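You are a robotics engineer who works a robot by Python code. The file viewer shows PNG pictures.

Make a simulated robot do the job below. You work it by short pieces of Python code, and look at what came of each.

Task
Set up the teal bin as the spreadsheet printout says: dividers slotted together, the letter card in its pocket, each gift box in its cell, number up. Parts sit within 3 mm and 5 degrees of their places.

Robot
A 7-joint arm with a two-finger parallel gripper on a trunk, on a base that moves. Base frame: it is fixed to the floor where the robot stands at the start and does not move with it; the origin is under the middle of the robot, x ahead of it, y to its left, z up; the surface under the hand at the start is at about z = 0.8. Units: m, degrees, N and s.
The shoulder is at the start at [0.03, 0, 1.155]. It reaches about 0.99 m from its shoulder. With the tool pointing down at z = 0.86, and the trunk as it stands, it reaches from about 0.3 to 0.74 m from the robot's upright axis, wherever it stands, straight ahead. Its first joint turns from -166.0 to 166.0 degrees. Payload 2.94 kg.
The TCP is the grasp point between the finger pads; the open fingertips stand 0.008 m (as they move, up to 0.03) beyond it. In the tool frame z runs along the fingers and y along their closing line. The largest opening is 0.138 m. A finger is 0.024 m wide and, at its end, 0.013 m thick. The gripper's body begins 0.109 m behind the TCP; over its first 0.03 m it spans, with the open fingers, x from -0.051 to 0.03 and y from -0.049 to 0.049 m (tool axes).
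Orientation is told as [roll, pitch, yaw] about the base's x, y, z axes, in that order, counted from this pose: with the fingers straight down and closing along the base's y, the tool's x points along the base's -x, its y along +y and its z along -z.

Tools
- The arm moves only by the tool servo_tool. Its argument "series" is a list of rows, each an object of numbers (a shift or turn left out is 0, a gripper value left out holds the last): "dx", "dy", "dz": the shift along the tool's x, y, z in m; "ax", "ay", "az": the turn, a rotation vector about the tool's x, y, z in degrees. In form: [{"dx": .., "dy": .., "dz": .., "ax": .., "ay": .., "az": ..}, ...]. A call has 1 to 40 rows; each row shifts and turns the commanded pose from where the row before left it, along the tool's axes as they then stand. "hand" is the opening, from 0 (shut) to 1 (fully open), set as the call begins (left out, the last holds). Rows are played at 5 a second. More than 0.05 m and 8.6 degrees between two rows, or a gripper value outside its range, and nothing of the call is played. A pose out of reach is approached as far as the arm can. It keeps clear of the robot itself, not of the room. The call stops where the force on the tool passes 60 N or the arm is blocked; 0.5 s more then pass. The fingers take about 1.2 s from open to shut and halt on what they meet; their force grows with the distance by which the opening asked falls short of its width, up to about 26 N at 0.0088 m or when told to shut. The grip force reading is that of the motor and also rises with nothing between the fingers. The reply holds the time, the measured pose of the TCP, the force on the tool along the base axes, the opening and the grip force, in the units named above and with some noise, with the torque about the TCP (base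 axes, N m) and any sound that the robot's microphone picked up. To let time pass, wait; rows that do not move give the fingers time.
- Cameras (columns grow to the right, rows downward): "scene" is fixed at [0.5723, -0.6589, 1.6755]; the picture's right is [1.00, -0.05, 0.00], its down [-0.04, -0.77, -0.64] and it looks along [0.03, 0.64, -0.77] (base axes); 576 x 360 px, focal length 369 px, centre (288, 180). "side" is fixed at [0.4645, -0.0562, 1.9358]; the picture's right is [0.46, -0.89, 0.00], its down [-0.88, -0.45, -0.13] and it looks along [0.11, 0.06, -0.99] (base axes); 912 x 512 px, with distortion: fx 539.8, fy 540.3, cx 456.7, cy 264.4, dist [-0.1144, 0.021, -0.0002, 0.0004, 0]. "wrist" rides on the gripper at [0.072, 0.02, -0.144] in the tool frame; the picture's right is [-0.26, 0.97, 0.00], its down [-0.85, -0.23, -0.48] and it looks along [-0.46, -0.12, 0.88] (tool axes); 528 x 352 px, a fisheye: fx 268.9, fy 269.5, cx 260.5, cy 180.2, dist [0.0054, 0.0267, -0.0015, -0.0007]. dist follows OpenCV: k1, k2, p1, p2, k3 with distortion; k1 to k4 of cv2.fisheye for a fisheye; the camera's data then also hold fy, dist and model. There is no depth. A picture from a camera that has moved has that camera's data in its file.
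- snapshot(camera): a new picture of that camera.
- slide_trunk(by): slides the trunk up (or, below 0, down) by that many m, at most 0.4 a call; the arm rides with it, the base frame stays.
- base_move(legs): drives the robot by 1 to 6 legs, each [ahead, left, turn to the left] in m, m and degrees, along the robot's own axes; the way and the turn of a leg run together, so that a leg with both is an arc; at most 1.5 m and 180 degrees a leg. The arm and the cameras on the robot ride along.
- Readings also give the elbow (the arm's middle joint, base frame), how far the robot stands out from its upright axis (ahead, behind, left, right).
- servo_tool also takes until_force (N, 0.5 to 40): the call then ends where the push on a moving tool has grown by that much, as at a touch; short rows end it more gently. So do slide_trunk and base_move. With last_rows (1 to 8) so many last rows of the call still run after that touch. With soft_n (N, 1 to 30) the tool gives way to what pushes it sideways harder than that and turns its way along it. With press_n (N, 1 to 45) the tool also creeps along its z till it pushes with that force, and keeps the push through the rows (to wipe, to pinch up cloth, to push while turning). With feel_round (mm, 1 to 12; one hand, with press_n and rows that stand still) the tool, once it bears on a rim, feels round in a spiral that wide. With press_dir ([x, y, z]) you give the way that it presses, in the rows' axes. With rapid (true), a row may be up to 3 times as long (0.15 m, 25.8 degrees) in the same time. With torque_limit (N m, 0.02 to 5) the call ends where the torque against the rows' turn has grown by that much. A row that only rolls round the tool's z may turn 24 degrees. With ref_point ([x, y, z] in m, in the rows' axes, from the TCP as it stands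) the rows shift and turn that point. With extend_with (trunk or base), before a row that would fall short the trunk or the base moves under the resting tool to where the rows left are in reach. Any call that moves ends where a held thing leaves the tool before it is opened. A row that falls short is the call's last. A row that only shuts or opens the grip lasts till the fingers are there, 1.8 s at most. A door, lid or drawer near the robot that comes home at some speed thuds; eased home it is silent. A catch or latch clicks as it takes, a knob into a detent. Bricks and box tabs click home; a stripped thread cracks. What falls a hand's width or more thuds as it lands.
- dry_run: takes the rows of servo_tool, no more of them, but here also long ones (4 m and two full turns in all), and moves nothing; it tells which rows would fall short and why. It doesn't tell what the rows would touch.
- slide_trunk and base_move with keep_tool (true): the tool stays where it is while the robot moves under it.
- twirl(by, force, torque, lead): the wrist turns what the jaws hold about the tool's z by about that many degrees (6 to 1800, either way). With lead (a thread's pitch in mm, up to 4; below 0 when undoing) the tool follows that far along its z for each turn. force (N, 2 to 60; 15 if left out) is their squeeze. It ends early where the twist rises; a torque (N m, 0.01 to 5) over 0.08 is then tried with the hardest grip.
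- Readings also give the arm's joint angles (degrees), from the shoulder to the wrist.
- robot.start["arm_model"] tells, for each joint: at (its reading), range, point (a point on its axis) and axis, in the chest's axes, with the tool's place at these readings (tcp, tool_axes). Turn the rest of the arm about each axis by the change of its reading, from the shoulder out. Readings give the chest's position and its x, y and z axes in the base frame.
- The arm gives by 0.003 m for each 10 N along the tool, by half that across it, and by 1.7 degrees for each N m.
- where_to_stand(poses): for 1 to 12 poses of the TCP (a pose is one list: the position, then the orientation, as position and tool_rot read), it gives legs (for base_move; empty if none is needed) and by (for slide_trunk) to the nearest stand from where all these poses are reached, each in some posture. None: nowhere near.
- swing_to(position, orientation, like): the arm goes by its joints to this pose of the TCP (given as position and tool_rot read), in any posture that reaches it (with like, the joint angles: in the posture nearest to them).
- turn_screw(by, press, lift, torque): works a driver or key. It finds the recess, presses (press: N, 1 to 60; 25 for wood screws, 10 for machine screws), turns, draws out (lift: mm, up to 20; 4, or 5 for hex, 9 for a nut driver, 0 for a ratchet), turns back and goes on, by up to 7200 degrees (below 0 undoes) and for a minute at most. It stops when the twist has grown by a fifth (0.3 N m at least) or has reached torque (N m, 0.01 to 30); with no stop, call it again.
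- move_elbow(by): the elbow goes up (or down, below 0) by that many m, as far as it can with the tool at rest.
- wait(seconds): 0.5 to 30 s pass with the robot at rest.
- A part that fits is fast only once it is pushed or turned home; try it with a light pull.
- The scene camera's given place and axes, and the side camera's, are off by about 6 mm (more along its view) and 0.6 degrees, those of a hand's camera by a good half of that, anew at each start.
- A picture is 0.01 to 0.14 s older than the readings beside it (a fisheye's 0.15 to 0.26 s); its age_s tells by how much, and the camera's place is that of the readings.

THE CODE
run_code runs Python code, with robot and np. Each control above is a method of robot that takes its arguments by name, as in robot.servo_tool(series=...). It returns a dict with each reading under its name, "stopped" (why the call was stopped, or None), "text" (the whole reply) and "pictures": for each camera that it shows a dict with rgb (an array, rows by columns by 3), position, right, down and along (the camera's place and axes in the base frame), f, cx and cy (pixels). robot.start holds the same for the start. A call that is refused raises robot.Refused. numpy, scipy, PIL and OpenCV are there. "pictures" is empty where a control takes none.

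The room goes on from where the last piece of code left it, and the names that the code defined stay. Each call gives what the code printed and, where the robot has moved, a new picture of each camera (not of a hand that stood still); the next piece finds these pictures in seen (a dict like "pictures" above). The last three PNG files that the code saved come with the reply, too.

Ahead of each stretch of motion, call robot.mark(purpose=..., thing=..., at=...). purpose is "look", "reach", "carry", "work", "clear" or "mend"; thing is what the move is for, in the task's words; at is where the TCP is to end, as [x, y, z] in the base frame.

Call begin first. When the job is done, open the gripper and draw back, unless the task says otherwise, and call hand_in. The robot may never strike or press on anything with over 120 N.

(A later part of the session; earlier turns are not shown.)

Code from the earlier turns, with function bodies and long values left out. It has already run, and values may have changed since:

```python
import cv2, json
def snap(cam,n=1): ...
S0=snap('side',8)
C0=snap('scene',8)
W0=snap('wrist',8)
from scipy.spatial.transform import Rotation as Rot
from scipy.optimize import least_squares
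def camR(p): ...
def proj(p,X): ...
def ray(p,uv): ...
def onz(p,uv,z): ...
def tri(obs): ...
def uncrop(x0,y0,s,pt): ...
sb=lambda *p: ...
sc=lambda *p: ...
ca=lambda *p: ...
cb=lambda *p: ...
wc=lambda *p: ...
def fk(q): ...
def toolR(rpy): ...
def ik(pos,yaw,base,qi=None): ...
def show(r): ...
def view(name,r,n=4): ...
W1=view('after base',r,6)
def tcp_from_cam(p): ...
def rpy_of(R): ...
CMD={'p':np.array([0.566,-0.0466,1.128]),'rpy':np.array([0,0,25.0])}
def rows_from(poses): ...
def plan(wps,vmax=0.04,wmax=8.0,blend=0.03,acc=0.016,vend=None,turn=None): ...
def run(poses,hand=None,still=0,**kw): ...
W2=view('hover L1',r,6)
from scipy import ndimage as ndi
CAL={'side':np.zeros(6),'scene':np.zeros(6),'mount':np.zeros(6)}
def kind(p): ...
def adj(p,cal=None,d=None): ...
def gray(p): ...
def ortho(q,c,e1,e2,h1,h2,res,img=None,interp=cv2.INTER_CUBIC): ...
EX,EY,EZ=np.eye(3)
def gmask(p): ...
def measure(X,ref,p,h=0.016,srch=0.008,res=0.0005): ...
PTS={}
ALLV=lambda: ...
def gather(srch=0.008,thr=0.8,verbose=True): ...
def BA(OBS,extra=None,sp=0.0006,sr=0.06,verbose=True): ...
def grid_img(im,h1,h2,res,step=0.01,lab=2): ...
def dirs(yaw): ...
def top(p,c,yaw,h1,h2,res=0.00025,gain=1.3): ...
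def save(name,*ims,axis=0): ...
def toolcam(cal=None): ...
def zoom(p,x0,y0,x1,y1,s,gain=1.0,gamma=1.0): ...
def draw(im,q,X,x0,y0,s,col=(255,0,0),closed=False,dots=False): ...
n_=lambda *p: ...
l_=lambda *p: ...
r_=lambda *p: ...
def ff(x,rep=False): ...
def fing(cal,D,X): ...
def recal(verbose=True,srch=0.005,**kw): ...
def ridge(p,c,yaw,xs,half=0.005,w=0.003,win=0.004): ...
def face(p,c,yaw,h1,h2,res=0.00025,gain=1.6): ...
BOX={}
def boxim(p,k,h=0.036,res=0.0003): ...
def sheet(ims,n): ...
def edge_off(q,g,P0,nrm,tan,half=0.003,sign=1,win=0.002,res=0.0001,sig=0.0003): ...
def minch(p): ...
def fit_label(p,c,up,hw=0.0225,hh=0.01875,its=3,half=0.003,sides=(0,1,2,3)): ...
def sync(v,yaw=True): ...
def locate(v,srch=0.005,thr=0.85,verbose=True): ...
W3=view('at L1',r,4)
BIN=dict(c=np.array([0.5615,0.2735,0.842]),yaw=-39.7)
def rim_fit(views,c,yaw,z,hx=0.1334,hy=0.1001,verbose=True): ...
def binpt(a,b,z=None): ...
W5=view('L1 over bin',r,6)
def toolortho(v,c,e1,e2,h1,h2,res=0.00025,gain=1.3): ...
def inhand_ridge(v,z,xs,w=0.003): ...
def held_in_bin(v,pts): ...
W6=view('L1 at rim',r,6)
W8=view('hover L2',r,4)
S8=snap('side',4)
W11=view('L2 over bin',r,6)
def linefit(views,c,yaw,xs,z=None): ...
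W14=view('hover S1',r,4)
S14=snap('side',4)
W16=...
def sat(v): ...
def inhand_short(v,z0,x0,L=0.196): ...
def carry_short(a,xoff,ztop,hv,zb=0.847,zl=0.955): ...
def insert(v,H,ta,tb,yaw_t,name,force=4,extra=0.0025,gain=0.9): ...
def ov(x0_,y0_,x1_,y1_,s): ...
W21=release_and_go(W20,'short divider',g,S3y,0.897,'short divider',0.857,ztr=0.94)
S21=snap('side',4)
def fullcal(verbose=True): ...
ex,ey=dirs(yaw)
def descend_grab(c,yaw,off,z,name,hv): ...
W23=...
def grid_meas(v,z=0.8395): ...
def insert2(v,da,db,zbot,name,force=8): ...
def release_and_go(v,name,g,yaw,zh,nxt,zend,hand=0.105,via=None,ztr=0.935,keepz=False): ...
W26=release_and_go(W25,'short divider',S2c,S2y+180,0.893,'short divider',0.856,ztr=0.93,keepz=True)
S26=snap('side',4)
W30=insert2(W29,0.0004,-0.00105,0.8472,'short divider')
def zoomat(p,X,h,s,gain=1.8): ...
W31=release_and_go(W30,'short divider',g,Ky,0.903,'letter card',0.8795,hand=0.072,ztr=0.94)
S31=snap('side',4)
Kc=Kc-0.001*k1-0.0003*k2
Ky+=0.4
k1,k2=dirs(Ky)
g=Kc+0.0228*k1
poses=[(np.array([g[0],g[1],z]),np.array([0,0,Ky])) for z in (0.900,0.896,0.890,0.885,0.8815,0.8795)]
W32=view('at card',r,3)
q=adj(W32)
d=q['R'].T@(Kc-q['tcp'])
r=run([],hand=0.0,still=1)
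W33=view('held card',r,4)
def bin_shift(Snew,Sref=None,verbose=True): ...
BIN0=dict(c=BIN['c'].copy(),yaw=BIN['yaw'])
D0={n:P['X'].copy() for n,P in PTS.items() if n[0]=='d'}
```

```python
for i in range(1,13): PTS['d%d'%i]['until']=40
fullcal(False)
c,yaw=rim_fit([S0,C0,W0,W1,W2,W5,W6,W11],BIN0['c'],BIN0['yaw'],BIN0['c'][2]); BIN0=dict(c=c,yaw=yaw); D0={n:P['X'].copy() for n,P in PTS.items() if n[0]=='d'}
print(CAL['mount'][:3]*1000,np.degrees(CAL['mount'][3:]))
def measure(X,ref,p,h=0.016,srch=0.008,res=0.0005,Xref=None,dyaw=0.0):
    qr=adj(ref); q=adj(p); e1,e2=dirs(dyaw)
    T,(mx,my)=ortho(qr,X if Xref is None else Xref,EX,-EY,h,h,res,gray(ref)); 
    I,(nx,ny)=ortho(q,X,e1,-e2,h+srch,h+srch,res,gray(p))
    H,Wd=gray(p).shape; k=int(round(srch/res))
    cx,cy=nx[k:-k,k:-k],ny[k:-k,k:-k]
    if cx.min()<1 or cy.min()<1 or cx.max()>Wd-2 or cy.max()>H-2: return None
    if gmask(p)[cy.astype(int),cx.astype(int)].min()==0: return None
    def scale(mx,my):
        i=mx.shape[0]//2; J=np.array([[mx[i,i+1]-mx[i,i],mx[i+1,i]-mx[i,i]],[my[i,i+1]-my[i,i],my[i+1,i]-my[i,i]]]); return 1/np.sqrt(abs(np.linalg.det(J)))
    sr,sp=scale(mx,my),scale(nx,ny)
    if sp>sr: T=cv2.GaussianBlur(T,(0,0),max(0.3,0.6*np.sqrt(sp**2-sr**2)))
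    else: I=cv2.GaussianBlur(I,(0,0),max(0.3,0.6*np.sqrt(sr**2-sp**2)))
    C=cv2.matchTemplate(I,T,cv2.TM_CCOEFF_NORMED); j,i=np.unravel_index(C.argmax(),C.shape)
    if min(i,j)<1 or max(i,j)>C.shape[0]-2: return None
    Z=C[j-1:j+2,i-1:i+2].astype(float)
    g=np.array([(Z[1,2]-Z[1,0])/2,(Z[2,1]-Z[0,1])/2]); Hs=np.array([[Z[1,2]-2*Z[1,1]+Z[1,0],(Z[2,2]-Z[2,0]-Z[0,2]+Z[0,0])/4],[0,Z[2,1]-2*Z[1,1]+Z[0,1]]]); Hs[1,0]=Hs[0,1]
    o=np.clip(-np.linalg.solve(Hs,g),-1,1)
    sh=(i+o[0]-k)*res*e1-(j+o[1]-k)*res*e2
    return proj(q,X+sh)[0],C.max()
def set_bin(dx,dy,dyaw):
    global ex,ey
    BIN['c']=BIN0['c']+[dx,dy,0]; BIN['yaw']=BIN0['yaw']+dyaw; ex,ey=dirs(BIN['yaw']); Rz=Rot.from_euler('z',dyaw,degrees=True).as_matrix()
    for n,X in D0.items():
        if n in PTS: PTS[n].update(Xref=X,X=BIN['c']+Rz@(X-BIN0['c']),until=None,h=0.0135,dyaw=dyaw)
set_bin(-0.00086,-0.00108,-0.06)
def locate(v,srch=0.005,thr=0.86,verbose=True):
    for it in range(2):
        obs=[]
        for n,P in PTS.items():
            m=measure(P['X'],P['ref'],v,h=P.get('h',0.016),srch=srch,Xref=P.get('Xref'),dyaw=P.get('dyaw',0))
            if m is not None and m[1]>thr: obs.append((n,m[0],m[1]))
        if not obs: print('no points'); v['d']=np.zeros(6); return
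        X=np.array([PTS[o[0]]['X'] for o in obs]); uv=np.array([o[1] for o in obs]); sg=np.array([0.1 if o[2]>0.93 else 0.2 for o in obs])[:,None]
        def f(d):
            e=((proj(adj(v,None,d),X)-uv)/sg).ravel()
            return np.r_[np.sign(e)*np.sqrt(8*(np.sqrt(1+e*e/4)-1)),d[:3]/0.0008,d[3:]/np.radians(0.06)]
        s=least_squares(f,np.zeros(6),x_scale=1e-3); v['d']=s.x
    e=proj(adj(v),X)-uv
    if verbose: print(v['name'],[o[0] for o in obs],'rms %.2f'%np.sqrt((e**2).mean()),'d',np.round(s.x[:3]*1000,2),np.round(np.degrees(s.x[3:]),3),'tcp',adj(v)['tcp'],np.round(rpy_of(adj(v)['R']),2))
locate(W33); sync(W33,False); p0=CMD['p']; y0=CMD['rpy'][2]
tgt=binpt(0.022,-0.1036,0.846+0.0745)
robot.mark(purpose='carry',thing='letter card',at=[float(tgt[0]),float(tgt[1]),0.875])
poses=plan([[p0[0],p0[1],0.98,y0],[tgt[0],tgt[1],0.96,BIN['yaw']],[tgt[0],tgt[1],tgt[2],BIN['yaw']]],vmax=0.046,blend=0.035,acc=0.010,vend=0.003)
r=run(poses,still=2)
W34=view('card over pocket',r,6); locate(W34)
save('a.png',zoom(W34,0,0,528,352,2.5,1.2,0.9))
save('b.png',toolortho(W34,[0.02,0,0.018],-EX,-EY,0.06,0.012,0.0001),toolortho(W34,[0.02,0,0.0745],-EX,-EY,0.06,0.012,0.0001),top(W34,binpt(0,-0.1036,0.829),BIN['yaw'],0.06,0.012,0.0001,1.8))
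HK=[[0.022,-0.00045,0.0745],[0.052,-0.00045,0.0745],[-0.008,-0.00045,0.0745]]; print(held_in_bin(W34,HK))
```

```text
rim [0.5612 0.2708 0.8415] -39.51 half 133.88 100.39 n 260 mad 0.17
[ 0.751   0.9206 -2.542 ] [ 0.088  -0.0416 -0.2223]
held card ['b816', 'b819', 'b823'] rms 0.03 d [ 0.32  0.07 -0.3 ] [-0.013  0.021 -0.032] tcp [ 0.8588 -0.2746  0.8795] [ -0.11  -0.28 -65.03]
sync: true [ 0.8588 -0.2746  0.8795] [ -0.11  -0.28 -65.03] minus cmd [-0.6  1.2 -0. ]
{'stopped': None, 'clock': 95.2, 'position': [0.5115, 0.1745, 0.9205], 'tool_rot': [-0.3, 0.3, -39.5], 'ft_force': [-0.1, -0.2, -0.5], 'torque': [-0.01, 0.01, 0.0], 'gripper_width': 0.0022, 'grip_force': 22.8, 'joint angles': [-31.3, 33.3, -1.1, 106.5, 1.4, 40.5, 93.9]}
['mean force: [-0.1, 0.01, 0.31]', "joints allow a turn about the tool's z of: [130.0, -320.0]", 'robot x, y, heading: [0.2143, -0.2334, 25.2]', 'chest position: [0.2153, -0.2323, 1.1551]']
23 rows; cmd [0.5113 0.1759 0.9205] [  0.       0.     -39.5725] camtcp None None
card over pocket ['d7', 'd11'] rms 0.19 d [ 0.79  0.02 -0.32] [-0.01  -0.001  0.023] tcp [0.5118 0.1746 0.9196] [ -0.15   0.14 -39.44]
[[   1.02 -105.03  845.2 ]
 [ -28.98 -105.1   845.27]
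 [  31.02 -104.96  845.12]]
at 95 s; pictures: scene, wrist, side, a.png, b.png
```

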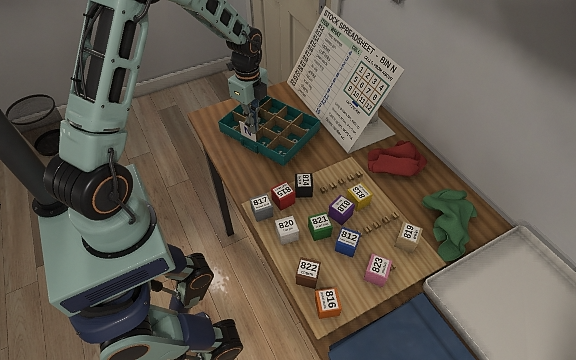

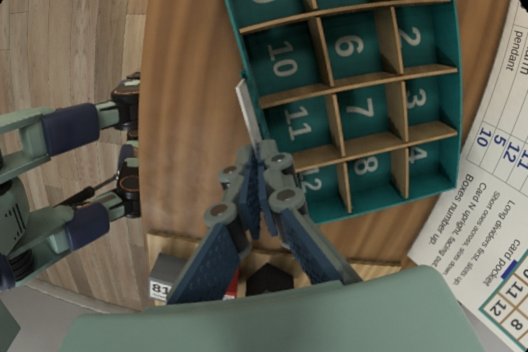

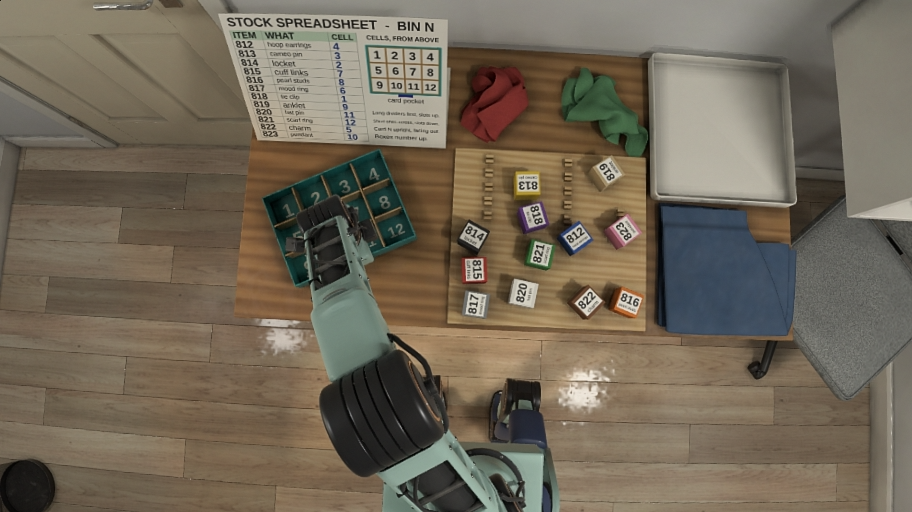

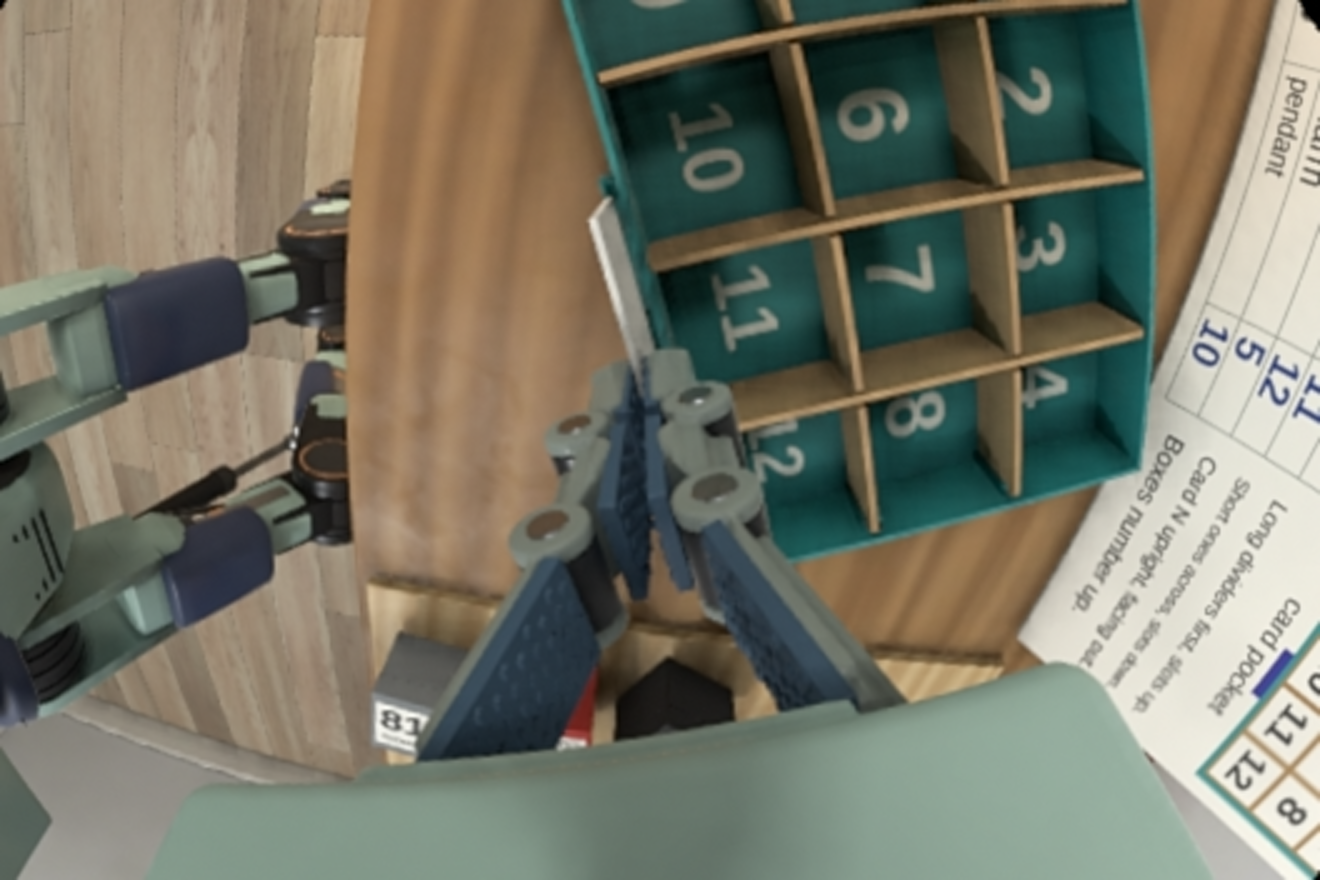

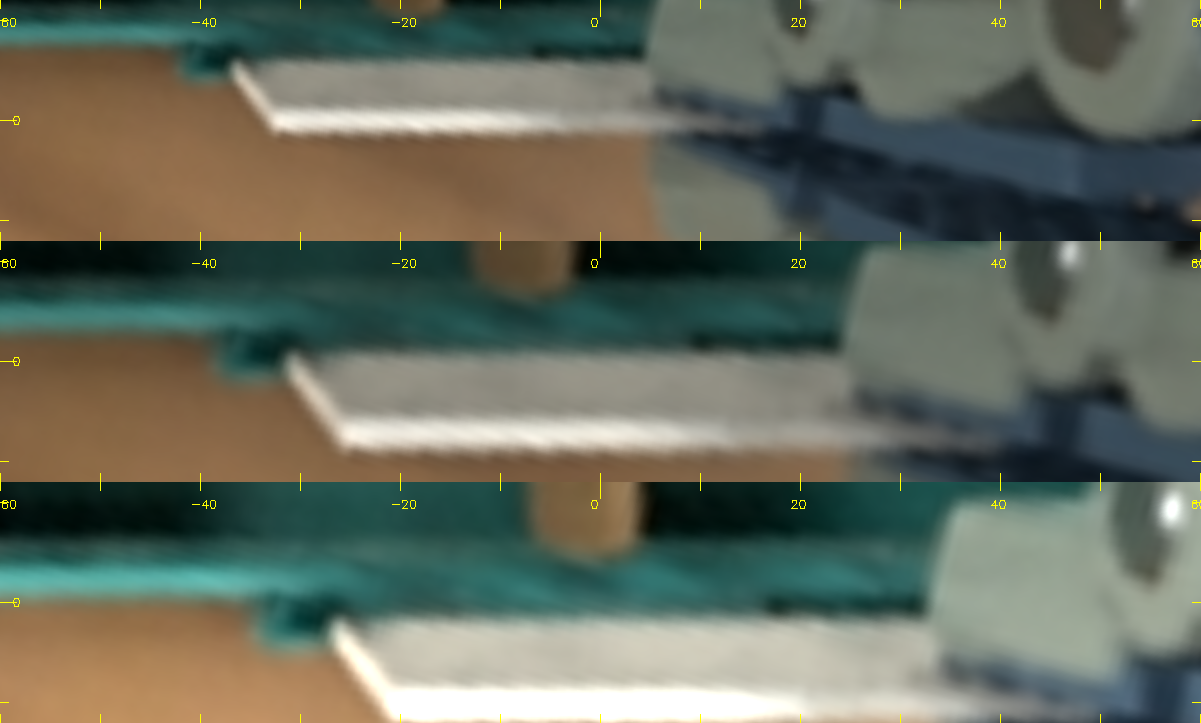

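```python
sync(W34,False)
p=CMD['p'].copy(); a=CMD['rpy'].copy()
t=p-0.0010*ex+0.0006*ey; zbot=0.8452
zs=[0.001,0.004,0.008,0.012,0.0145,0.0165,0.0185,0.021,0.025,0.029,0.033,0.037,0.040,0.0425,0.0445,0.046,0.047]
robot.mark(purpose='work',thing='letter card',at=[float(t[0]),float(t[1]),0.875])
r=run([(t-[0,0,z],a) for z in zs],until_force=3)
W35=view('card in',r,4); locate(W35); print(held_in_bin(W35,HK))
C35=snap('scene',6); C35['name']='c35'
save('a.png',zoom(W35,160,20,400,240,5,1.4,0.9))
save('b.png',zoom(C35,225,100,285,165,14,1.5,0.9))
save('c.png',toolortho(W35,[0.02,0,0.018],-EX,-EY,0.06,0.012,0.0001),top(W35,binpt(0,-0.1036,0.829),BIN['yaw'],0.06,0.012,0.0001,1.8))
```

```text
sync: true [0.5118 0.1746 0.9196] [ -0.15   0.14 -39.44] minus cmd [ 0.5 -1.3 -0.9]
{'stopped': "stopped in row 17: the force on the tool changed by as much as was asked; the commanded pose now lies on the row's line, as far along as the tool got", 'clock': 99.2, 'position': [0.511, 0.1768, 0.8771], 'tool_rot': [0.1, 0.1, -39.4], 'ft_force': [-1.7, 0.7, 1.1], 'torque': [0.05, 0.05, -0.02], 'gripper_width': 0.0022, 'grip_force': 21.9, 'joint angles': [-31.8, 38.4, -1.3, 106.7, 1.5, 34.8, 94.1]}
["joints allow a turn about the tool's z of: [130.0, -320.0]", 'robot x, y, heading: [0.2143, -0.2334, 25.2]', 'chest position: [0.2152, -0.2323, 1.155]', "stopped in row 17: the force on the tool changed by as much as was asked; the commanded pose now lies on the row's line, as far along as the tool got"]
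17 rows; cmd [0.5114 0.1757 0.8726] [  0.       0.     -39.5725] camtcp None None
card in ['d11'] rms 0.01 d [-0.29  0.02 -0.1 ] [-0.     0.002  0.001] tcp [0.5114 0.1762 0.8762] [  0.09  -0.12 -39.47]
[[   0.02 -103.68  801.67]
 [ -29.98 -103.73  801.61]
 [  30.02 -103.62  801.73]]
at 99 s; pictures: scene, wrist, side, a.png, b.png, c.png
```

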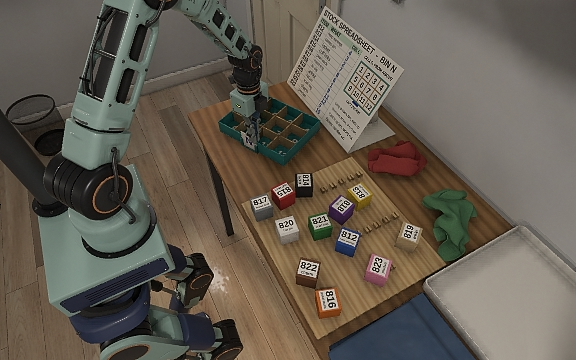

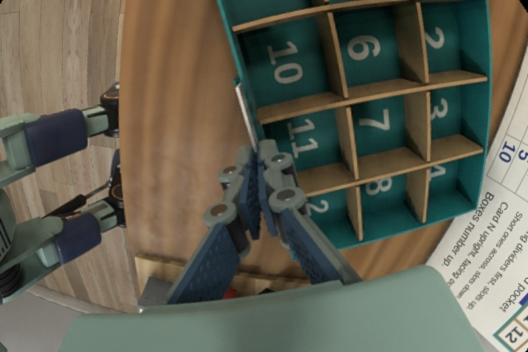

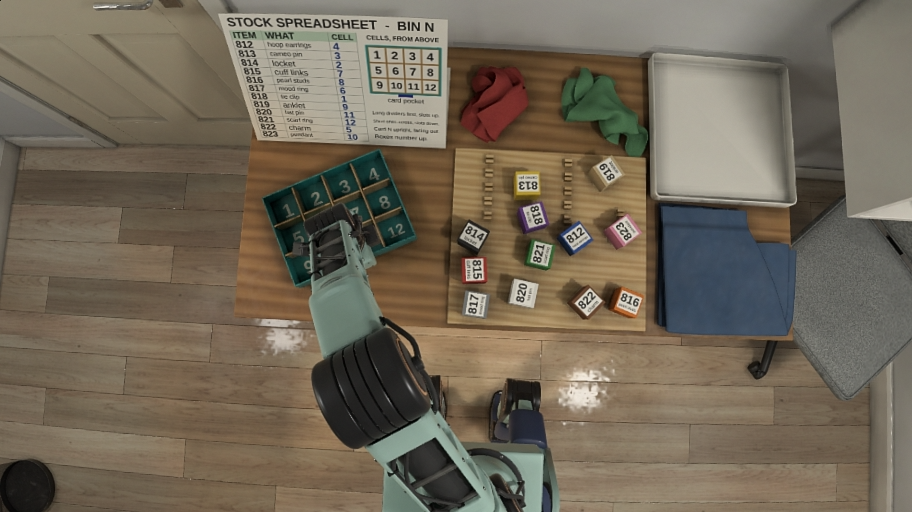

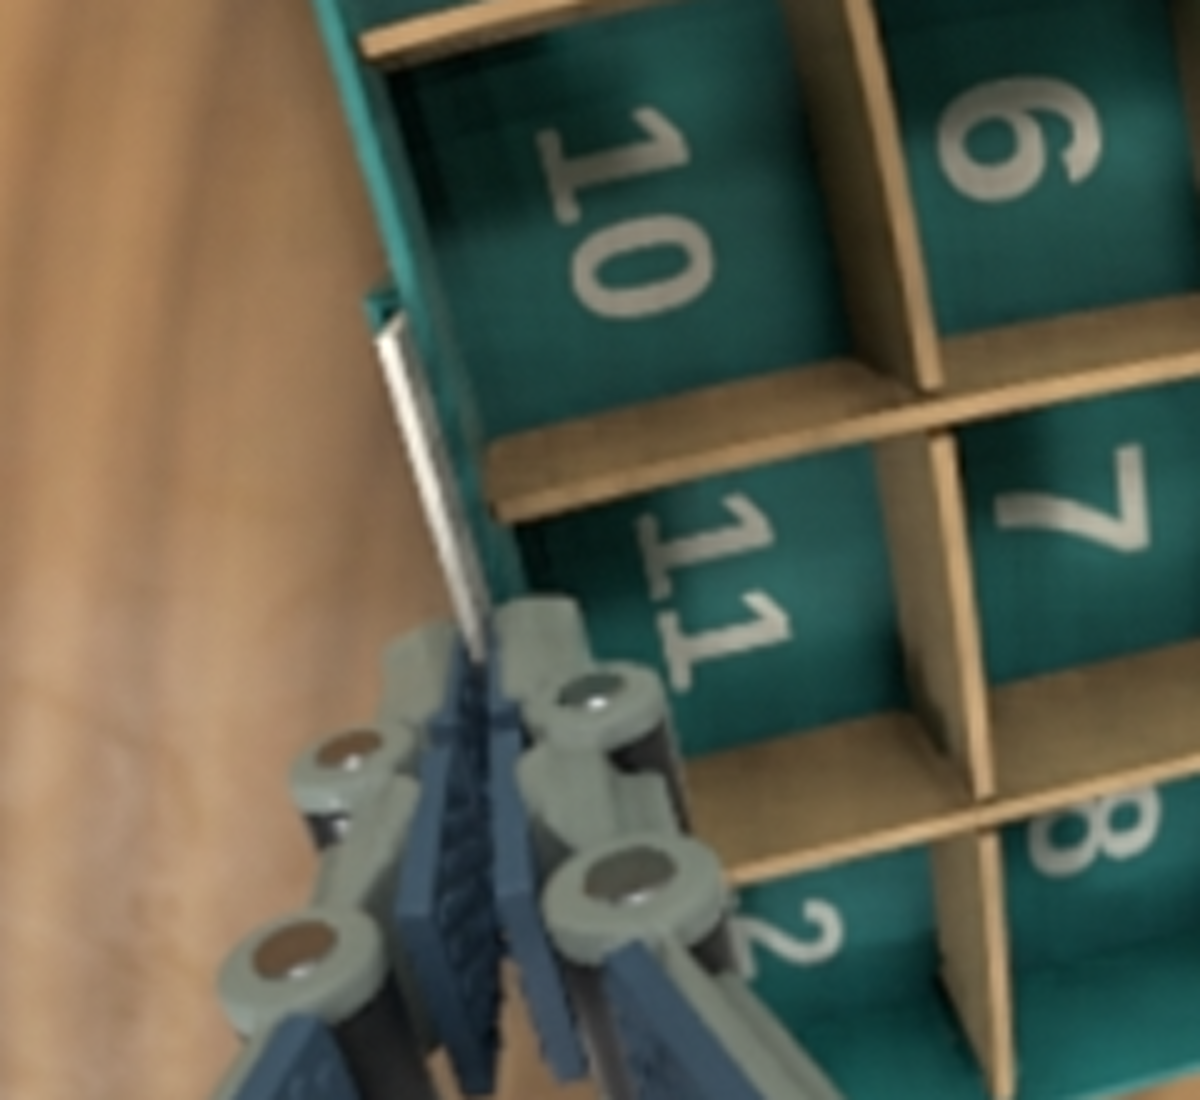

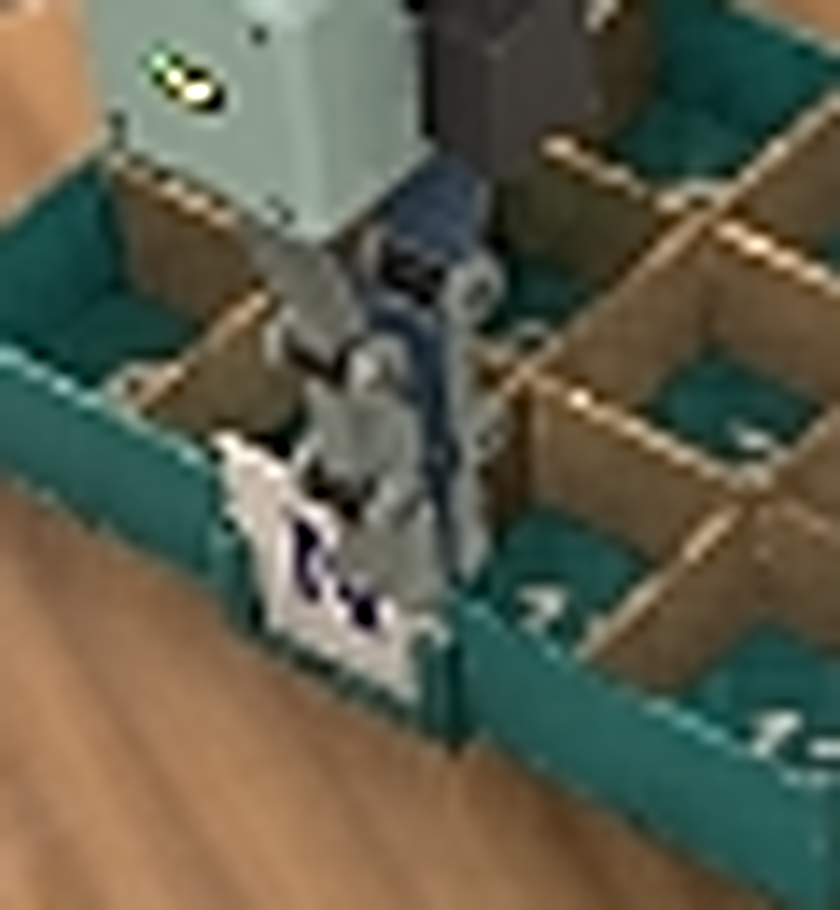

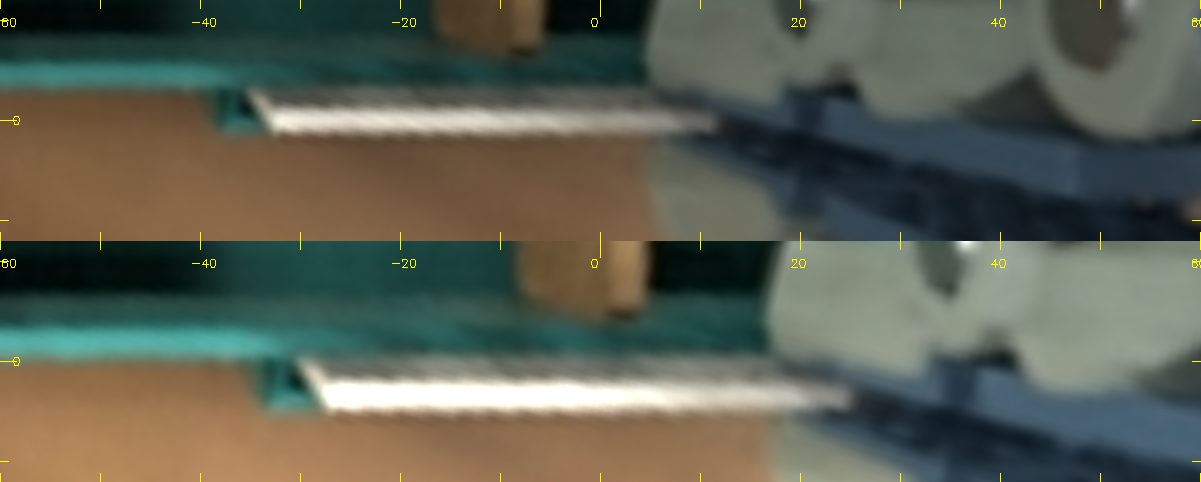

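```python
GRID=dict(a=[-0.067,0,0.067],b=[-0.0335,0.0335],z=0.839)
def grid_obs(v,half=0.0025):
    q=adj(v); gm=gmask(v); H,Wd=gm.shape; obs=[]; f=v['f32']
    def add(P,n,yaw,key,w):
        uv=proj(q,P)[0]
        if not(5<uv[0]<Wd-6 and 5<uv[1]<H-6) or gm[int(uv[1]),int(uv[0])]==0: return
        e1,e2=dirs(yaw); res=0.0002
        im,_=ortho(q,P,e1,e2,0.003,half+0.004,res,f); pr=im.mean(1); y=(np.arange(len(pr))-(len(pr)-1)/2)*res
        ch=pr[:,0] if key[0]!='r' else pr[:,1]
        g=ndi.gaussian_filter1d(ch,1.5,order=1); k=int(round(w/res)); s_=np.sqrt(np.clip(g[:-k],0,None)*np.clip(-g[k:],0,None)); yy=(y[:-k]+y[k:])/2
        i=np.argmax(np.where(abs(yy)<=half,s_,-1))
        if s_[i]<0.8 or abs(yy[i])>half-0.0003: return
        col=pr[i+k//2]
        if key[0]!='r' and not(1.12<col[0]/col[1]<1.45 and 1.15<col[1]/col[2]<1.8): return
        if key[0]=='r' and not(col[1]>1.3*col[0] and col[1]>col[2]): return
        def pk(g,j):
            j=j-3+np.argmax(g[j-3:j+4]); den=g[j-1]-2*g[j]+g[j+1]; return y[j]+(res*0.5*(g[j-1]-g[j+1])/den if den<0 else 0)
        o=(pk(g,i)+pk(-g,i+k))/2
        obs.append((key,P,e2,proj(q,P+o*e2)[0]))
    for i,a in enumerate(GRID['a']):
        for b in np.r_[-0.088:-0.044:0.011,-0.022:0.023:0.011,0.046:0.09:0.011]: add(binpt(a,b,GRID['z']),ex,BIN['yaw']-90,'a%d'%i,0.003)
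    for j,b in enumerate(GRID['b']):
        for a0 in (-0.1005,-0.0335,0.0335,0.1005):
            for a in a0+np.r_[-0.02:0.021:0.0133]: add(binpt(a,b,GRID['z']),ey,BIN['yaw'],'b%d'%j,0.003)
    for sgn in(-1,1):
        for a in np.linspace(-0.12,0.12,13): add(binpt(a,sgn*0.1001),ey,BIN['yaw'],'rb%+d'%sgn,0.0024)
        for b in np.linspace(-0.09,0.09,10): add(binpt(sgn*0.1336,b),ex,BIN['yaw']-90,'ra%+d'%sgn,0.0024)
    return obs
def grid_res(q,obs):
    uv=np.array([o[3] for o in obs]); P=np.array([o[1] for o in obs]); N=np.array([o[2] for o in obs]); D=ray(q,uv)
    X=q['position']+D*((P[:,2]-q['position'][2])/D[:,2])[:,None]; return ((X-P)*N).sum(1)
def locate_bin(v,verbose=True):
    v['d']=np.zeros(6)
    for it in range(3):
        obs=grid_obs(v,0.0035 if it==0 else 0.002)
        def f(d):
            e=grid_res(adj(v,None,d),obs)/0.0003
            return np.r_[np.sign(e)*np.sqrt(np.log1p(e*e))*0.8,d[:3]/0.0009,d[3:]/np.radians(0.06)]
        s=least_squares(f,v['d'],x_scale=1e-3); v['d']=s.x
    e=grid_res(adj(v),obs)*1000; ks=sorted({o[0] for o in obs})
    if verbose: print(v['name'],'n',len(obs),'d',np.round(s.x[:3]*1000,2),np.round(np.degrees(s.x[3:]),2),'tcp',adj(v)['tcp'],np.round(rpy_of(adj(v)['R']),2),{k:float(np.round(np.median([x for x,o in zip(e,obs) if o[0]==k]),2)) for k in ks})
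for v in (W34,W35,W30): locate_bin(v)
obs=grid_obs(S31); e=grid_res(adj(S31),obs)*1000; print({k:float(np.round(np.median([x for x,o in zip(e,obs) if o[0]==k]),2)) for k in sorted({o[0] for o in obs})})
CELL={812:4,813:3,814:2,815:7,816:8,817:6,818:1,819:9,820:11,821:12,822:5,823:10}
best={812:[W2,W8,W21,W26,W14],813:[W16,W26,W2],814:[W2,W3],815:[W2,W3],816:[W2,W31],817:[W1],818:[W14,W26],819:[W23,W31],820:[W2,W3],821:[W2,W3,W21],822:[W2,W21],823:[W31,W8]}
for k,b in BOX.items():
    b['c'][2]=PTS['b%d'%k]['X'][2]; out=[]
    for p in best[k]+([S0] if k in(817,816) else []):
        out.append(fit_label(p,b['c'],b['up'],*((0.025,0.025) if k==820 else (0.0224,0.0183))))
    b['c']=np.median([o[0] for o in out],0); b['up']=float(np.median([o[1] for o in out])); print(k,b['c'],round(b['up'],1),np.round(np.std([o[0] for o in out],0)*1000,2),np.round(np.std([o[1] for o in out]),2))
```

```text
card over pocket n 77 d [ 0.76 -0.09 -0.25] [ 0.02 -0.02 -0.01] tcp [0.5117 0.1745 0.9197] [ -0.12   0.14 -39.48] {'a0': -0.11, 'a1': 0.15, 'a2': -0.08, 'b0': 0.0, 'b1': 0.22, 'ra+1': 0.03, 'rb+1': -0.37, 'rb-1': -0.45}
card in n 68 d [-0.29 -0.22 -0.95] [ 0.   -0.01 -0.01] tcp [0.5114 0.176  0.8754] [  0.11  -0.13 -39.47] {'a0': -0.19, 'a1': 0.08, 'a2': -0.04, 'b0': -0.04, 'b1': 0.17, 'ra+1': -0.05, 'rb+1': -0.52, 'rb-1': -0.49}
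short divider in n 77 d [-0.02 -1.06  0.41] [ 0.03 -0.01 -0.05] tcp [0.6111 0.2269 0.8512] [-0.09 -0.11 50.64] {'a0': -0.08, 'a1': 0.03, 'a2': 0.02, 'b0': 0.08, 'b1': -0.13, 'ra+1': 0.06, 'rb+1': -1.16, 'rb-1': 0.25}
{'a0': -0.56, 'a1': -0.3, 'a2': -0.98, 'b0': 0.19, 'b1': 0.13, 'ra+1': 0.34, 'ra-1': -0.24, 'rb+1': 0.27, 'rb-1': -0.28}
812 [ 0.7484 -0.1894  0.8522] 63.1 [0.06 0.06 0.  ] 0.1
813 [ 0.8028 -0.0496  0.8544] -151.6 [0.04 0.16 0.  ] 0.07
814 [ 0.6523 -0.0003  0.8562] -2.1 [0.04 0.   0.  ] 0.07
815 [ 0.5916 -0.034   0.8578] -60.4 [0.02 0.02 0.  ] 0.02
816 [ 0.6779 -0.3432  0.8522] 5.0 [0.04 0.17 0.  ] 0.29
817 [ 0.5312 -0.0686  0.8539] 108.6 [0.   0.06 0.  ] 0.1
818 [ 0.7464 -0.0915  0.8563] -46.4 [0.02 0.03 0.  ] 0.02
819 [ 0.9045 -0.1874  0.8588] 150.1 [0.   0.01 0.  ] 0.03
820 [ 0.5957 -0.1442  0.8519] 105.3 [0.01 0.05 0.  ] 0.04
821 [ 0.6832 -0.1392  0.854 ] 103.6 [0.03 0.02 0.  ] 0.03
822 [ 0.6394 -0.2678  0.8561] 71.5 [0.13 0.02 0.  ] 0.06
823 [ 0.8075 -0.272   0.8585] 153.0 [0.19 0.19 0.  ] 0.07
at 99 s; pictures: none, as the robot has not moved
```

View /workdir/runs/start0/b.png

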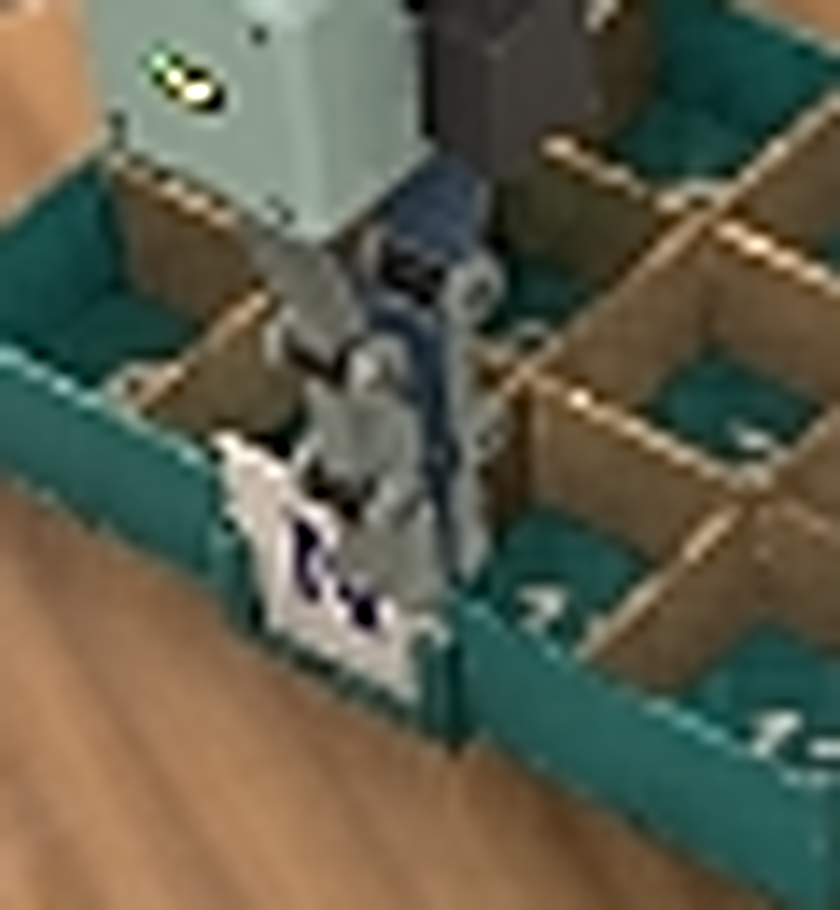

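```python
import itertools, functools
DZ=0.0053
def cellab(n): return (-0.1005+0.067*((n-1)%4), 0.067-0.067*((n-1)//4))
def rect(c,ang,hx,hy):
    e1,e2=dirs(ang); return np.array([c[:2]+sx*hx*e1[:2]+sy*hy*e2[:2] for sx,sy in((1,1),(-1,1),(-1,-1),(1,-1))])
def pdist(A,B):
    def sep(A,B):
        best=-1
        for i in range(4):
            e=A[(i+1)%4]-A[i]; n=np.array([e[1],-e[0]])/np.linalg.norm(e); best=max(best,((B-A[i])@n).min())
        return best
    return max(sep(A,B),sep(B,A))
ks=list(BOX)
def closedir(k,ax): return BOX[k]['up']+(90 if ax=='x' else 0)
def pick_clear(k,ax,j,w=0.062):
    a=closedir(k,ax); e=dirs(a)[0]
    return min(pdist(rect(BOX[k]['c']+s*(w/2+0.0065)*e,a,0.0065,0.012),rect(BOX[j]['c'],BOX[j]['up'],0.025,0.025)) for s in(1,-1))
PC={(k,ax,j):pick_clear(k,ax,j) for k in ks for ax in 'xy' for j in ks if j!=k}
print({k:round(v*1000,1) for k,v in PC.items() if v<0.012})
inv={v:k for k,v in CELL.items()}
def place_cost(k,ax,done):
    n=CELL[k]; r,c=divmod(n-1,4); top_=BOX[k]['c'][2]-DZ; cost=0; notes=[]
    if n in(10,11) and ax=='y': return 99,[]
    wall=False
    for dr,dc in([(0,1),(0,-1)] if ax=='x' else [(1,0),(-1,0)]):
        rr,cc=r+dr,c+dc
        if not(0<=rr<3 and 0<=cc<4): wall=True; continue
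        j=inv[rr*4+cc+1]
        if j in done:
            ov_=BOX[j]['c'][2]-DZ-(top_-0.007); cost+=0.3+np.clip(ov_/0.004,0,1.5); notes.append((j,round(ov_*1000,1)))
    free=top_-(0.8415 if wall else 0.839)
    cost+=max(0,0.0085-free)/0.004
    return cost,notes+[round(free*1000,1)]
@functools.lru_cache(None)
def best(done):
    if len(done)==12: return 0,()
    out=(1e9,())
    for k in ks:
        if k in done: continue
        for ax in 'xy':
            cl=min([PC[k,ax,j] for j in ks if j!=k and j not in done]+[1]); c=place_cost(k,ax,done)[0]+max(0,0.008-cl)/0.002
            if c>20: continue
            b=best(done|{k})
            if c+b[0]<out[0]: out=(c+b[0],((k,ax),)+b[1])
    return out
c,order=best(frozenset()); print(c); done=frozenset()
for k,ax in order:
    print(k,CELL[k],ax,'pick room',round(min([PC[k,ax,j] for j in ks if j!=k and j not in done]+[1])*1000),place_cost(k,ax,done)); done|={k}
```

```text
{(812, 'x', 821): np.float64(1.6), (813, 'y', 818): np.float64(-0.9), (814, 'y', 815): np.float64(0.7), (815, 'x', 814): np.float64(-9.0), (815, 'x', 817): np.float64(-2.1), (816, 'x', 822): np.float64(6.8), (817, 'x', 815): np.float64(-0.8), (818, 'x', 813): np.float64(-1.2), (818, 'x', 821): np.float64(3.5), (821, 'x', 818): np.float64(9.6)}
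5.9189241417176826
812 4 y pick room 21 (np.float64(0.7848429695331404), [np.float64(5.4)])
817 6 y pick room 22 (0.0, [np.float64(9.6)])
814 2 x pick room 13 (0.0, [np.float64(11.9)])
818 1 y pick room 27 (0.0, [np.float64(9.5)])
813 3 y pick room 73 (np.float64(0.21431709474746366), [np.float64(7.6)])
820 11 x pick room 17 (np.float64(0.2270543877770214), [np.float64(7.6)])
821 12 y pick room 66 (np.float64(0.3240944412794388), [np.float64(7.2)])
823 10 x pick room 52 (np.float64(0.40420517059250843), [(820, np.float64(0.4)), np.float64(14.2)])
819 9 y pick room 160 (0.0, [np.float64(12.0)])
822 5 x pick room 25 (np.float64(1.4887745578929854), [(817, np.float64(4.8)), np.float64(9.3)])
816 8 x pick room 242 (np.float64(0.7676106227029033), [np.float64(5.4)])
815 7 x pick room 1000 (np.float64(1.7080248971922225), [(816, np.float64(1.4)), (817, np.float64(3.0)), np.float64(13.5)])
at 99 s; pictures: none, as the robot has not moved
```

```python
SH=np.array([0.242,-0.22])
def armdir(P): return np.degrees(np.arctan2(P[1]-SH[1],P[0]-SH[0]))
UP=BIN['yaw']+90
def options(k,ax):
    out=[]; ap=armdir(BOX[k]['c']); ab=armdir(binpt(*cellab(CELL[k])))
    for yp in UP+(0 if ax=='x' else 90)+180*np.arange(-2,3):
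        for dl in (UP-BOX[k]['up'])+360*np.arange(-1,2):
            y0=yp-dl
            if abs(yp-ab)<145 and abs(y0-ap)<145: out.append((y0,yp,y0-ap,yp-ab))
    return out
def rc(d): return abs(d)+0.01*d*d
def yaw_plan(order,y):
    states=[(0,y,[])]
    for k,ax in order:
        states=[min([(c+rc(o[0]-y_)+rc(o[1]-o[0]),o[1],pl+[(k,ax,o[0],o[1],y_)]) for c,y_,pl in states],key=lambda t:t[0]) for o in options(k,ax)]
        if not states: return None
    return min(states,key=lambda t:t[0])
def order_cost(order):
    done=frozenset(); c=0
    for k,ax in order:
        cl=min([PC[k,ax,j] for j in ks if j!=k and j not in done]+[1]); c+=place_cost(k,ax,done)[0]+max(0,0.008-cl)/0.002; done|={k}
    return c
import random
random.seed(1)
def tot(o):
    y=yaw_plan(o,CMD['rpy'][2]); return 1e9 if y is None else order_cost(o)*600+y[0]
cur=list(order); cc=tot(cur); bo,bc=cur,cc
for it in range(6000):
    o=list(cur)
    if random.random()<0.7: x=o.pop(random.randrange(12)); o.insert(random.randrange(12),x)
    if random.random()<0.4: i=random.randrange(12); o[i]=(o[i][0],'x' if o[i][1]=='y' else 'y')
    c=tot(o)
    if c<cc or random.random()<np.exp((cc-c)/(120*(1-it/6000)+1)): cur,cc=o,c
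    if cc<bc: bo,bc=cur,cc
PLAN=yaw_plan(bo,CMD['rpy'][2])[2]; print(order_cost(bo)); done=frozenset()
for k,ax,y0,yp,yprev in PLAN:
    print(k,CELL[k],ax,'pick yaw %.0f place %.0f turns %.0f %.0f'%(y0,yp,y0-yprev,yp-y0),'room',round(min([PC[k,ax,j] for j in ks if j!=k and j not in done]+[1])*1000),[x if isinstance(x,tuple) else float(x) for x in place_cost(k,ax,done)[1]]); done|={k}
```

```text
104.51471897112518
817 6 y pick yaw 19 place -40 turns 58 -58 room 22 [9.6]
814 2 x pick yaw -2 place 50 turns 37 53 room 13 [11.9]
819 9 y pick yaw 60 place -40 turns 10 -100 room 69 [12.0]
818 1 y pick yaw 44 place 140 turns 83 97 room 27 [9.5]
820 11 x pick yaw 105 place 50 turns -35 -55 room 17 [7.6]
822 5 x pick yaw 72 place 50 turns 21 -21 room 25 [(817, np.float64(4.8)), 9.3]
813 3 y pick yaw 118 place -40 turns 68 -158 room 73 [7.6]
812 4 y pick yaw -27 place -40 turns 13 -13 room 38 [5.4]
821 12 y pick yaw 14 place -40 turns 53 -53 room 66 [7.2]
816 8 x pick yaw 5 place 50 turns 45 45 room 89 [5.4]
823 10 y pick yaw 63 place -40 turns 13 -103 room 245 []
815 7 x pick yaw -60 place 50 turns -21 111 room 1000 [(816, np.float64(1.4)), (817, np.float64(3.0)), 13.5]
at 99 s; pictures: none, as the robot has not moved
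```

```python
def options(k,ax):
    out=[]; ap=armdir(BOX[k]['c']); ab=armdir(binpt(*cellab(CELL[k])))
    for yp in UP+(0 if ax=='x' else 90)+180*np.arange(-2,3):
        for dl in (UP-BOX[k]['up'])+360*np.arange(-1,2):
            y0=yp-dl
            if abs(yp-ab)<160 and abs(y0-ap)<160: out.append((y0,yp,y0-ap,yp-ab))
    return out
res=[]
for seed in range(3):
    random.seed(seed); cur=list(order); cc=tot(cur); bo,bc=cur,cc
    for it in range(5000):
        o=list(cur)
        if random.random()<0.7: x=o.pop(random.randrange(12)); o.insert(random.randrange(12),x)
        if random.random()<0.4: i=random.randrange(12); o[i]=(o[i][0],'x' if o[i][1]=='y' else 'y')
        c=tot(o)
        if c<cc or random.random()<np.exp((cc-c)/(120*(1-it/5000)+1)): cur,cc=o,c
        if cc<bc: bo,bc=cur,cc
    res.append((bc,bo))
bc,bo=min(res,key=lambda t:t[0]); print([round(r_[0]) for r_ in res])
PLAN=yaw_plan(bo,CMD['rpy'][2])[2]; print(order_cost(bo)); done=frozenset()
for k,ax,y0,yp,yprev in PLAN:
    print(k,CELL[k],ax,'pick yaw %.0f place %.0f turns %.0f %.0f'%(y0,yp,y0-yprev,yp-y0),'room',round(min([PC[k,ax,j] for j in ks if j!=k and j not in done]+[1])*1000),[x if isinstance(x,tuple) else float(x) for x in place_cost(k,ax,done)[1]]); done|={k}
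```

```text
[6114, 5998, 5998]
5.918924141717684
817 6 y pick yaw 19 place -40 turns 58 -58 room 22 [9.6]
814 2 x pick yaw -2 place 50 turns 37 53 room 13 [11.9]
820 11 x pick yaw 105 place 50 turns 55 -55 room 17 [7.6]
818 1 y pick yaw 44 place 140 turns -7 97 room 27 [9.5]
823 10 x pick yaw 153 place 50 turns 13 -103 room 52 [(820, np.float64(0.4)), 14.2]
819 9 y pick yaw 60 place -40 turns 10 -100 room 69 [12.0]
812 4 y pick yaw -27 place -40 turns 13 -13 room 38 [5.4]
822 5 x pick yaw 72 place 50 turns 111 -21 room 25 [(817, np.float64(4.8)), 9.3]
821 12 y pick yaw 14 place -40 turns -37 -53 room 66 [7.2]
816 8 x pick yaw 5 place 50 turns 45 45 room 205 [5.4]
813 3 y pick yaw 118 place -40 turns 68 -158 room 109 [7.6]
815 7 x pick yaw -60 place 50 turns -21 111 room 1000 [(816, np.float64(1.4)), (817, np.float64(3.0)), 13.5]
at 99 s; pictures: none, as the robot has not moved
```

```python
TIP=0.0297; LAB=[0.0224,0.0183]
PL={p[0]:p for p in PLAN}; DONE=[]; ST={}
def neigh(k):
    ax=PL[k][1]; r,c=divmod(CELL[k]-1,4); wall=False; nb=[]
    for dr,dc in([(0,1),(0,-1)] if ax=='x' else [(1,0),(-1,0)]):
        rr,cc=r+dr,c+dc
        if not(0<=rr<3 and 0<=cc<4): wall=True
        elif inv[rr*4+cc+1] in DONE: nb.append(inv[rr*4+cc+1])
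    return (BIN['c'][2] if wall else GRID['z']),nb
def depth_for(k):
    zo,nb=neigh(k); free=BOX[k]['c'][2]-DZ-zo
    return float(np.clip(free-0.0015,0.0065,0.007 if nb else 0.009))
def box_in_tool(v,k,z0,x0=0.0,y0=0.0):
    """label centre (x,y,z) and turn in the tool frame, from the label's edges"""
    q=toolcam(); g=minch(v); up=-(BOX[k]['up']-PL[k][2])+180   # text-up direction in tool x,y
    up=round(up/90)*90.0; c=np.array([x0,y0,z0]); hw,hh=(0.025,0.025) if k==820 else LAB
    for it in range(4):
        eu,el=dirs(up); A=[];b=[]
        for si,(n,h,t,L) in enumerate([(eu,hh,el,hw),(-eu,hh,el,hw),(el,hw,eu,hh),(-el,hw,eu,hh)]):
            for s_ in np.linspace(-0.85,0.85,9)*L:
                rel=n*h+t*s_; o,st=edge_off(q,g,c+rel,n,t,half=0.0035 if it==0 else 0.0012,sign=-1,win=0.0015)
                if np.isfinite(o) and st>(3 if k==820 else 8): A.append([n[0],n[1],np.cross(EZ,rel)@n,h]); b.append(o)
        A=np.array(A); b=np.array(b); w=np.ones(len(b))
        for j in range(8):
            x=np.linalg.lstsq(np.r_[A*w[:,None],[[0,0,0,0.002]]],np.r_[b*w,0],rcond=None)[0]; e=b-A@x; w=1/np.sqrt(1+(e/0.00015)**2)
        c[:2]+=x[:2]; up+=np.degrees(x[2]); c=q['position']+(c-q['position'])/(1+x[3])
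    return c,(up+45)%90-45,len(b),np.median(abs(e))*1000
def reach_box(k,ztr=0.915):
    b=BOX[k]; y=PL[k][2]; d=depth_for(k); z=b['c'][2]-d+TIP; p0=CMD['p']; y0=CMD['rpy'][2]
    ST[k]=dict(d=d,z=z)
    robot.mark(purpose='reach',thing='gift box %d'%k,at=[float(b['c'][0]),float(b['c'][1]),float(z)])
    zt=max(ztr,z+0.04)
    poses=plan([[p0[0],p0[1],zt,y0],[b['c'][0],b['c'][1],zt+0.005,y],[b['c'][0],b['c'][1],z,y]],vmax=0.046,wmax=8.4,blend=[0.02,0.025],acc=0.011,vend=0.002)
    r=run(poses,hand=0.47,still=2)
    v=view('at %d'%k,r,3); locate(v); q=adj(v); t=q['R'].T@(b['c']-q['tcp'])
    c,a,n,e=box_in_tool(v,k,t[2],t[0],t[1]); print('box in tool: model',np.round(t*1000,1),'label',np.round(c*1000,1),round(a,1),n,round(e,2),'planned z',round((TIP-d)*1000,1))
    ST[k].update(v=v,t=t,c=c,a=a); return v
def let_go(v,name,hand,lift=0.0):
    sync(v,False); p=CMD['p'].copy()
    robot.mark(purpose='clear',thing=name,at=[float(p[0]),float(p[1]),float(p[2]+lift)])
    if lift: poses=[(p,CMD['rpy'].copy())]+[(p+[0,0,z*lift],CMD['rpy'].copy()) for z in(0.3,0.7,1.0)]; return run(poses,hand=hand)
    return run([],hand=hand,still=1)
r=let_go(W35,'letter card',0.09)
v=reach_box(817)
save('a.png',zoom(v,0,0,528,352,2.5,1.1,0.9))
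```

```text
sync: true [0.5114 0.176  0.8754] [  0.11  -0.13 -39.47] minus cmd [0.  0.3 2.7]
{'stopped': None, 'clock': 99.8, 'position': [0.5113, 0.1748, 0.8763], 'tool_rot': [0.1, 0.1, -39.4], 'ft_force': [-1.0, 0.0, -0.6], 'torque': [-0.02, -0.01, 0.04], 'gripper_width': 0.0121, 'grip_force': 0.0, 'joint angles': [-31.6, 38.4, -1.3, 106.8, 1.5, 34.7, 94.0]}
['mean force: [-0.29, 0.24, 0.17]', "joints allow a turn about the tool's z of: [130.0, -320.0]", 'robot x, y, heading: [0.2143, -0.2334, 25.2]', 'chest position: [0.2152, -0.2323, 1.1551]']
1 rows; cmd [0.5114 0.176  0.8754] [  0.       0.     -39.5725] camtcp None None
{'stopped': None, 'clock': 103.2, 'position': [0.5309, -0.0684, 0.8759], 'tool_rot': [-0.1, 0.0, 18.7], 'ft_force': [0.0, 0.3, 0.0], 'torque': [-0.01, -0.01, 0.0], 'gripper_width': 0.0647, 'grip_force': 0.1, 'joint angles': [3.9, 24.8, 7.4, 136.6, -9.8, 19.0, 18.3]}
['mean force: [0.13, 0.17, -0.14]', "joints allow a turn about the tool's z of: [230.0, -240.0]", 'robot x, y, heading: [0.2143, -0.2334, 25.2]', 'chest position: [0.2153, -0.2323, 1.1551]']
16 rows; cmd [ 0.5312 -0.0686  0.8755] [ 0.      0.     18.6117] camtcp None None
at 817 ['b815', 'b816', 'b822'] rms 0.02 d [-0.75  0.7   0.05] [ 0.013  0.002 -0.017] tcp [ 0.5304 -0.0687  0.8752] [-0.1  -0.12 18.75]
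box in tool: model [-0.7 -0.1 21.4] label [-1.3 -0.5 23.6] -0.0 36 0.02 planned z 21.6
at 103 s; pictures: scene, wrist, side, a.png
```

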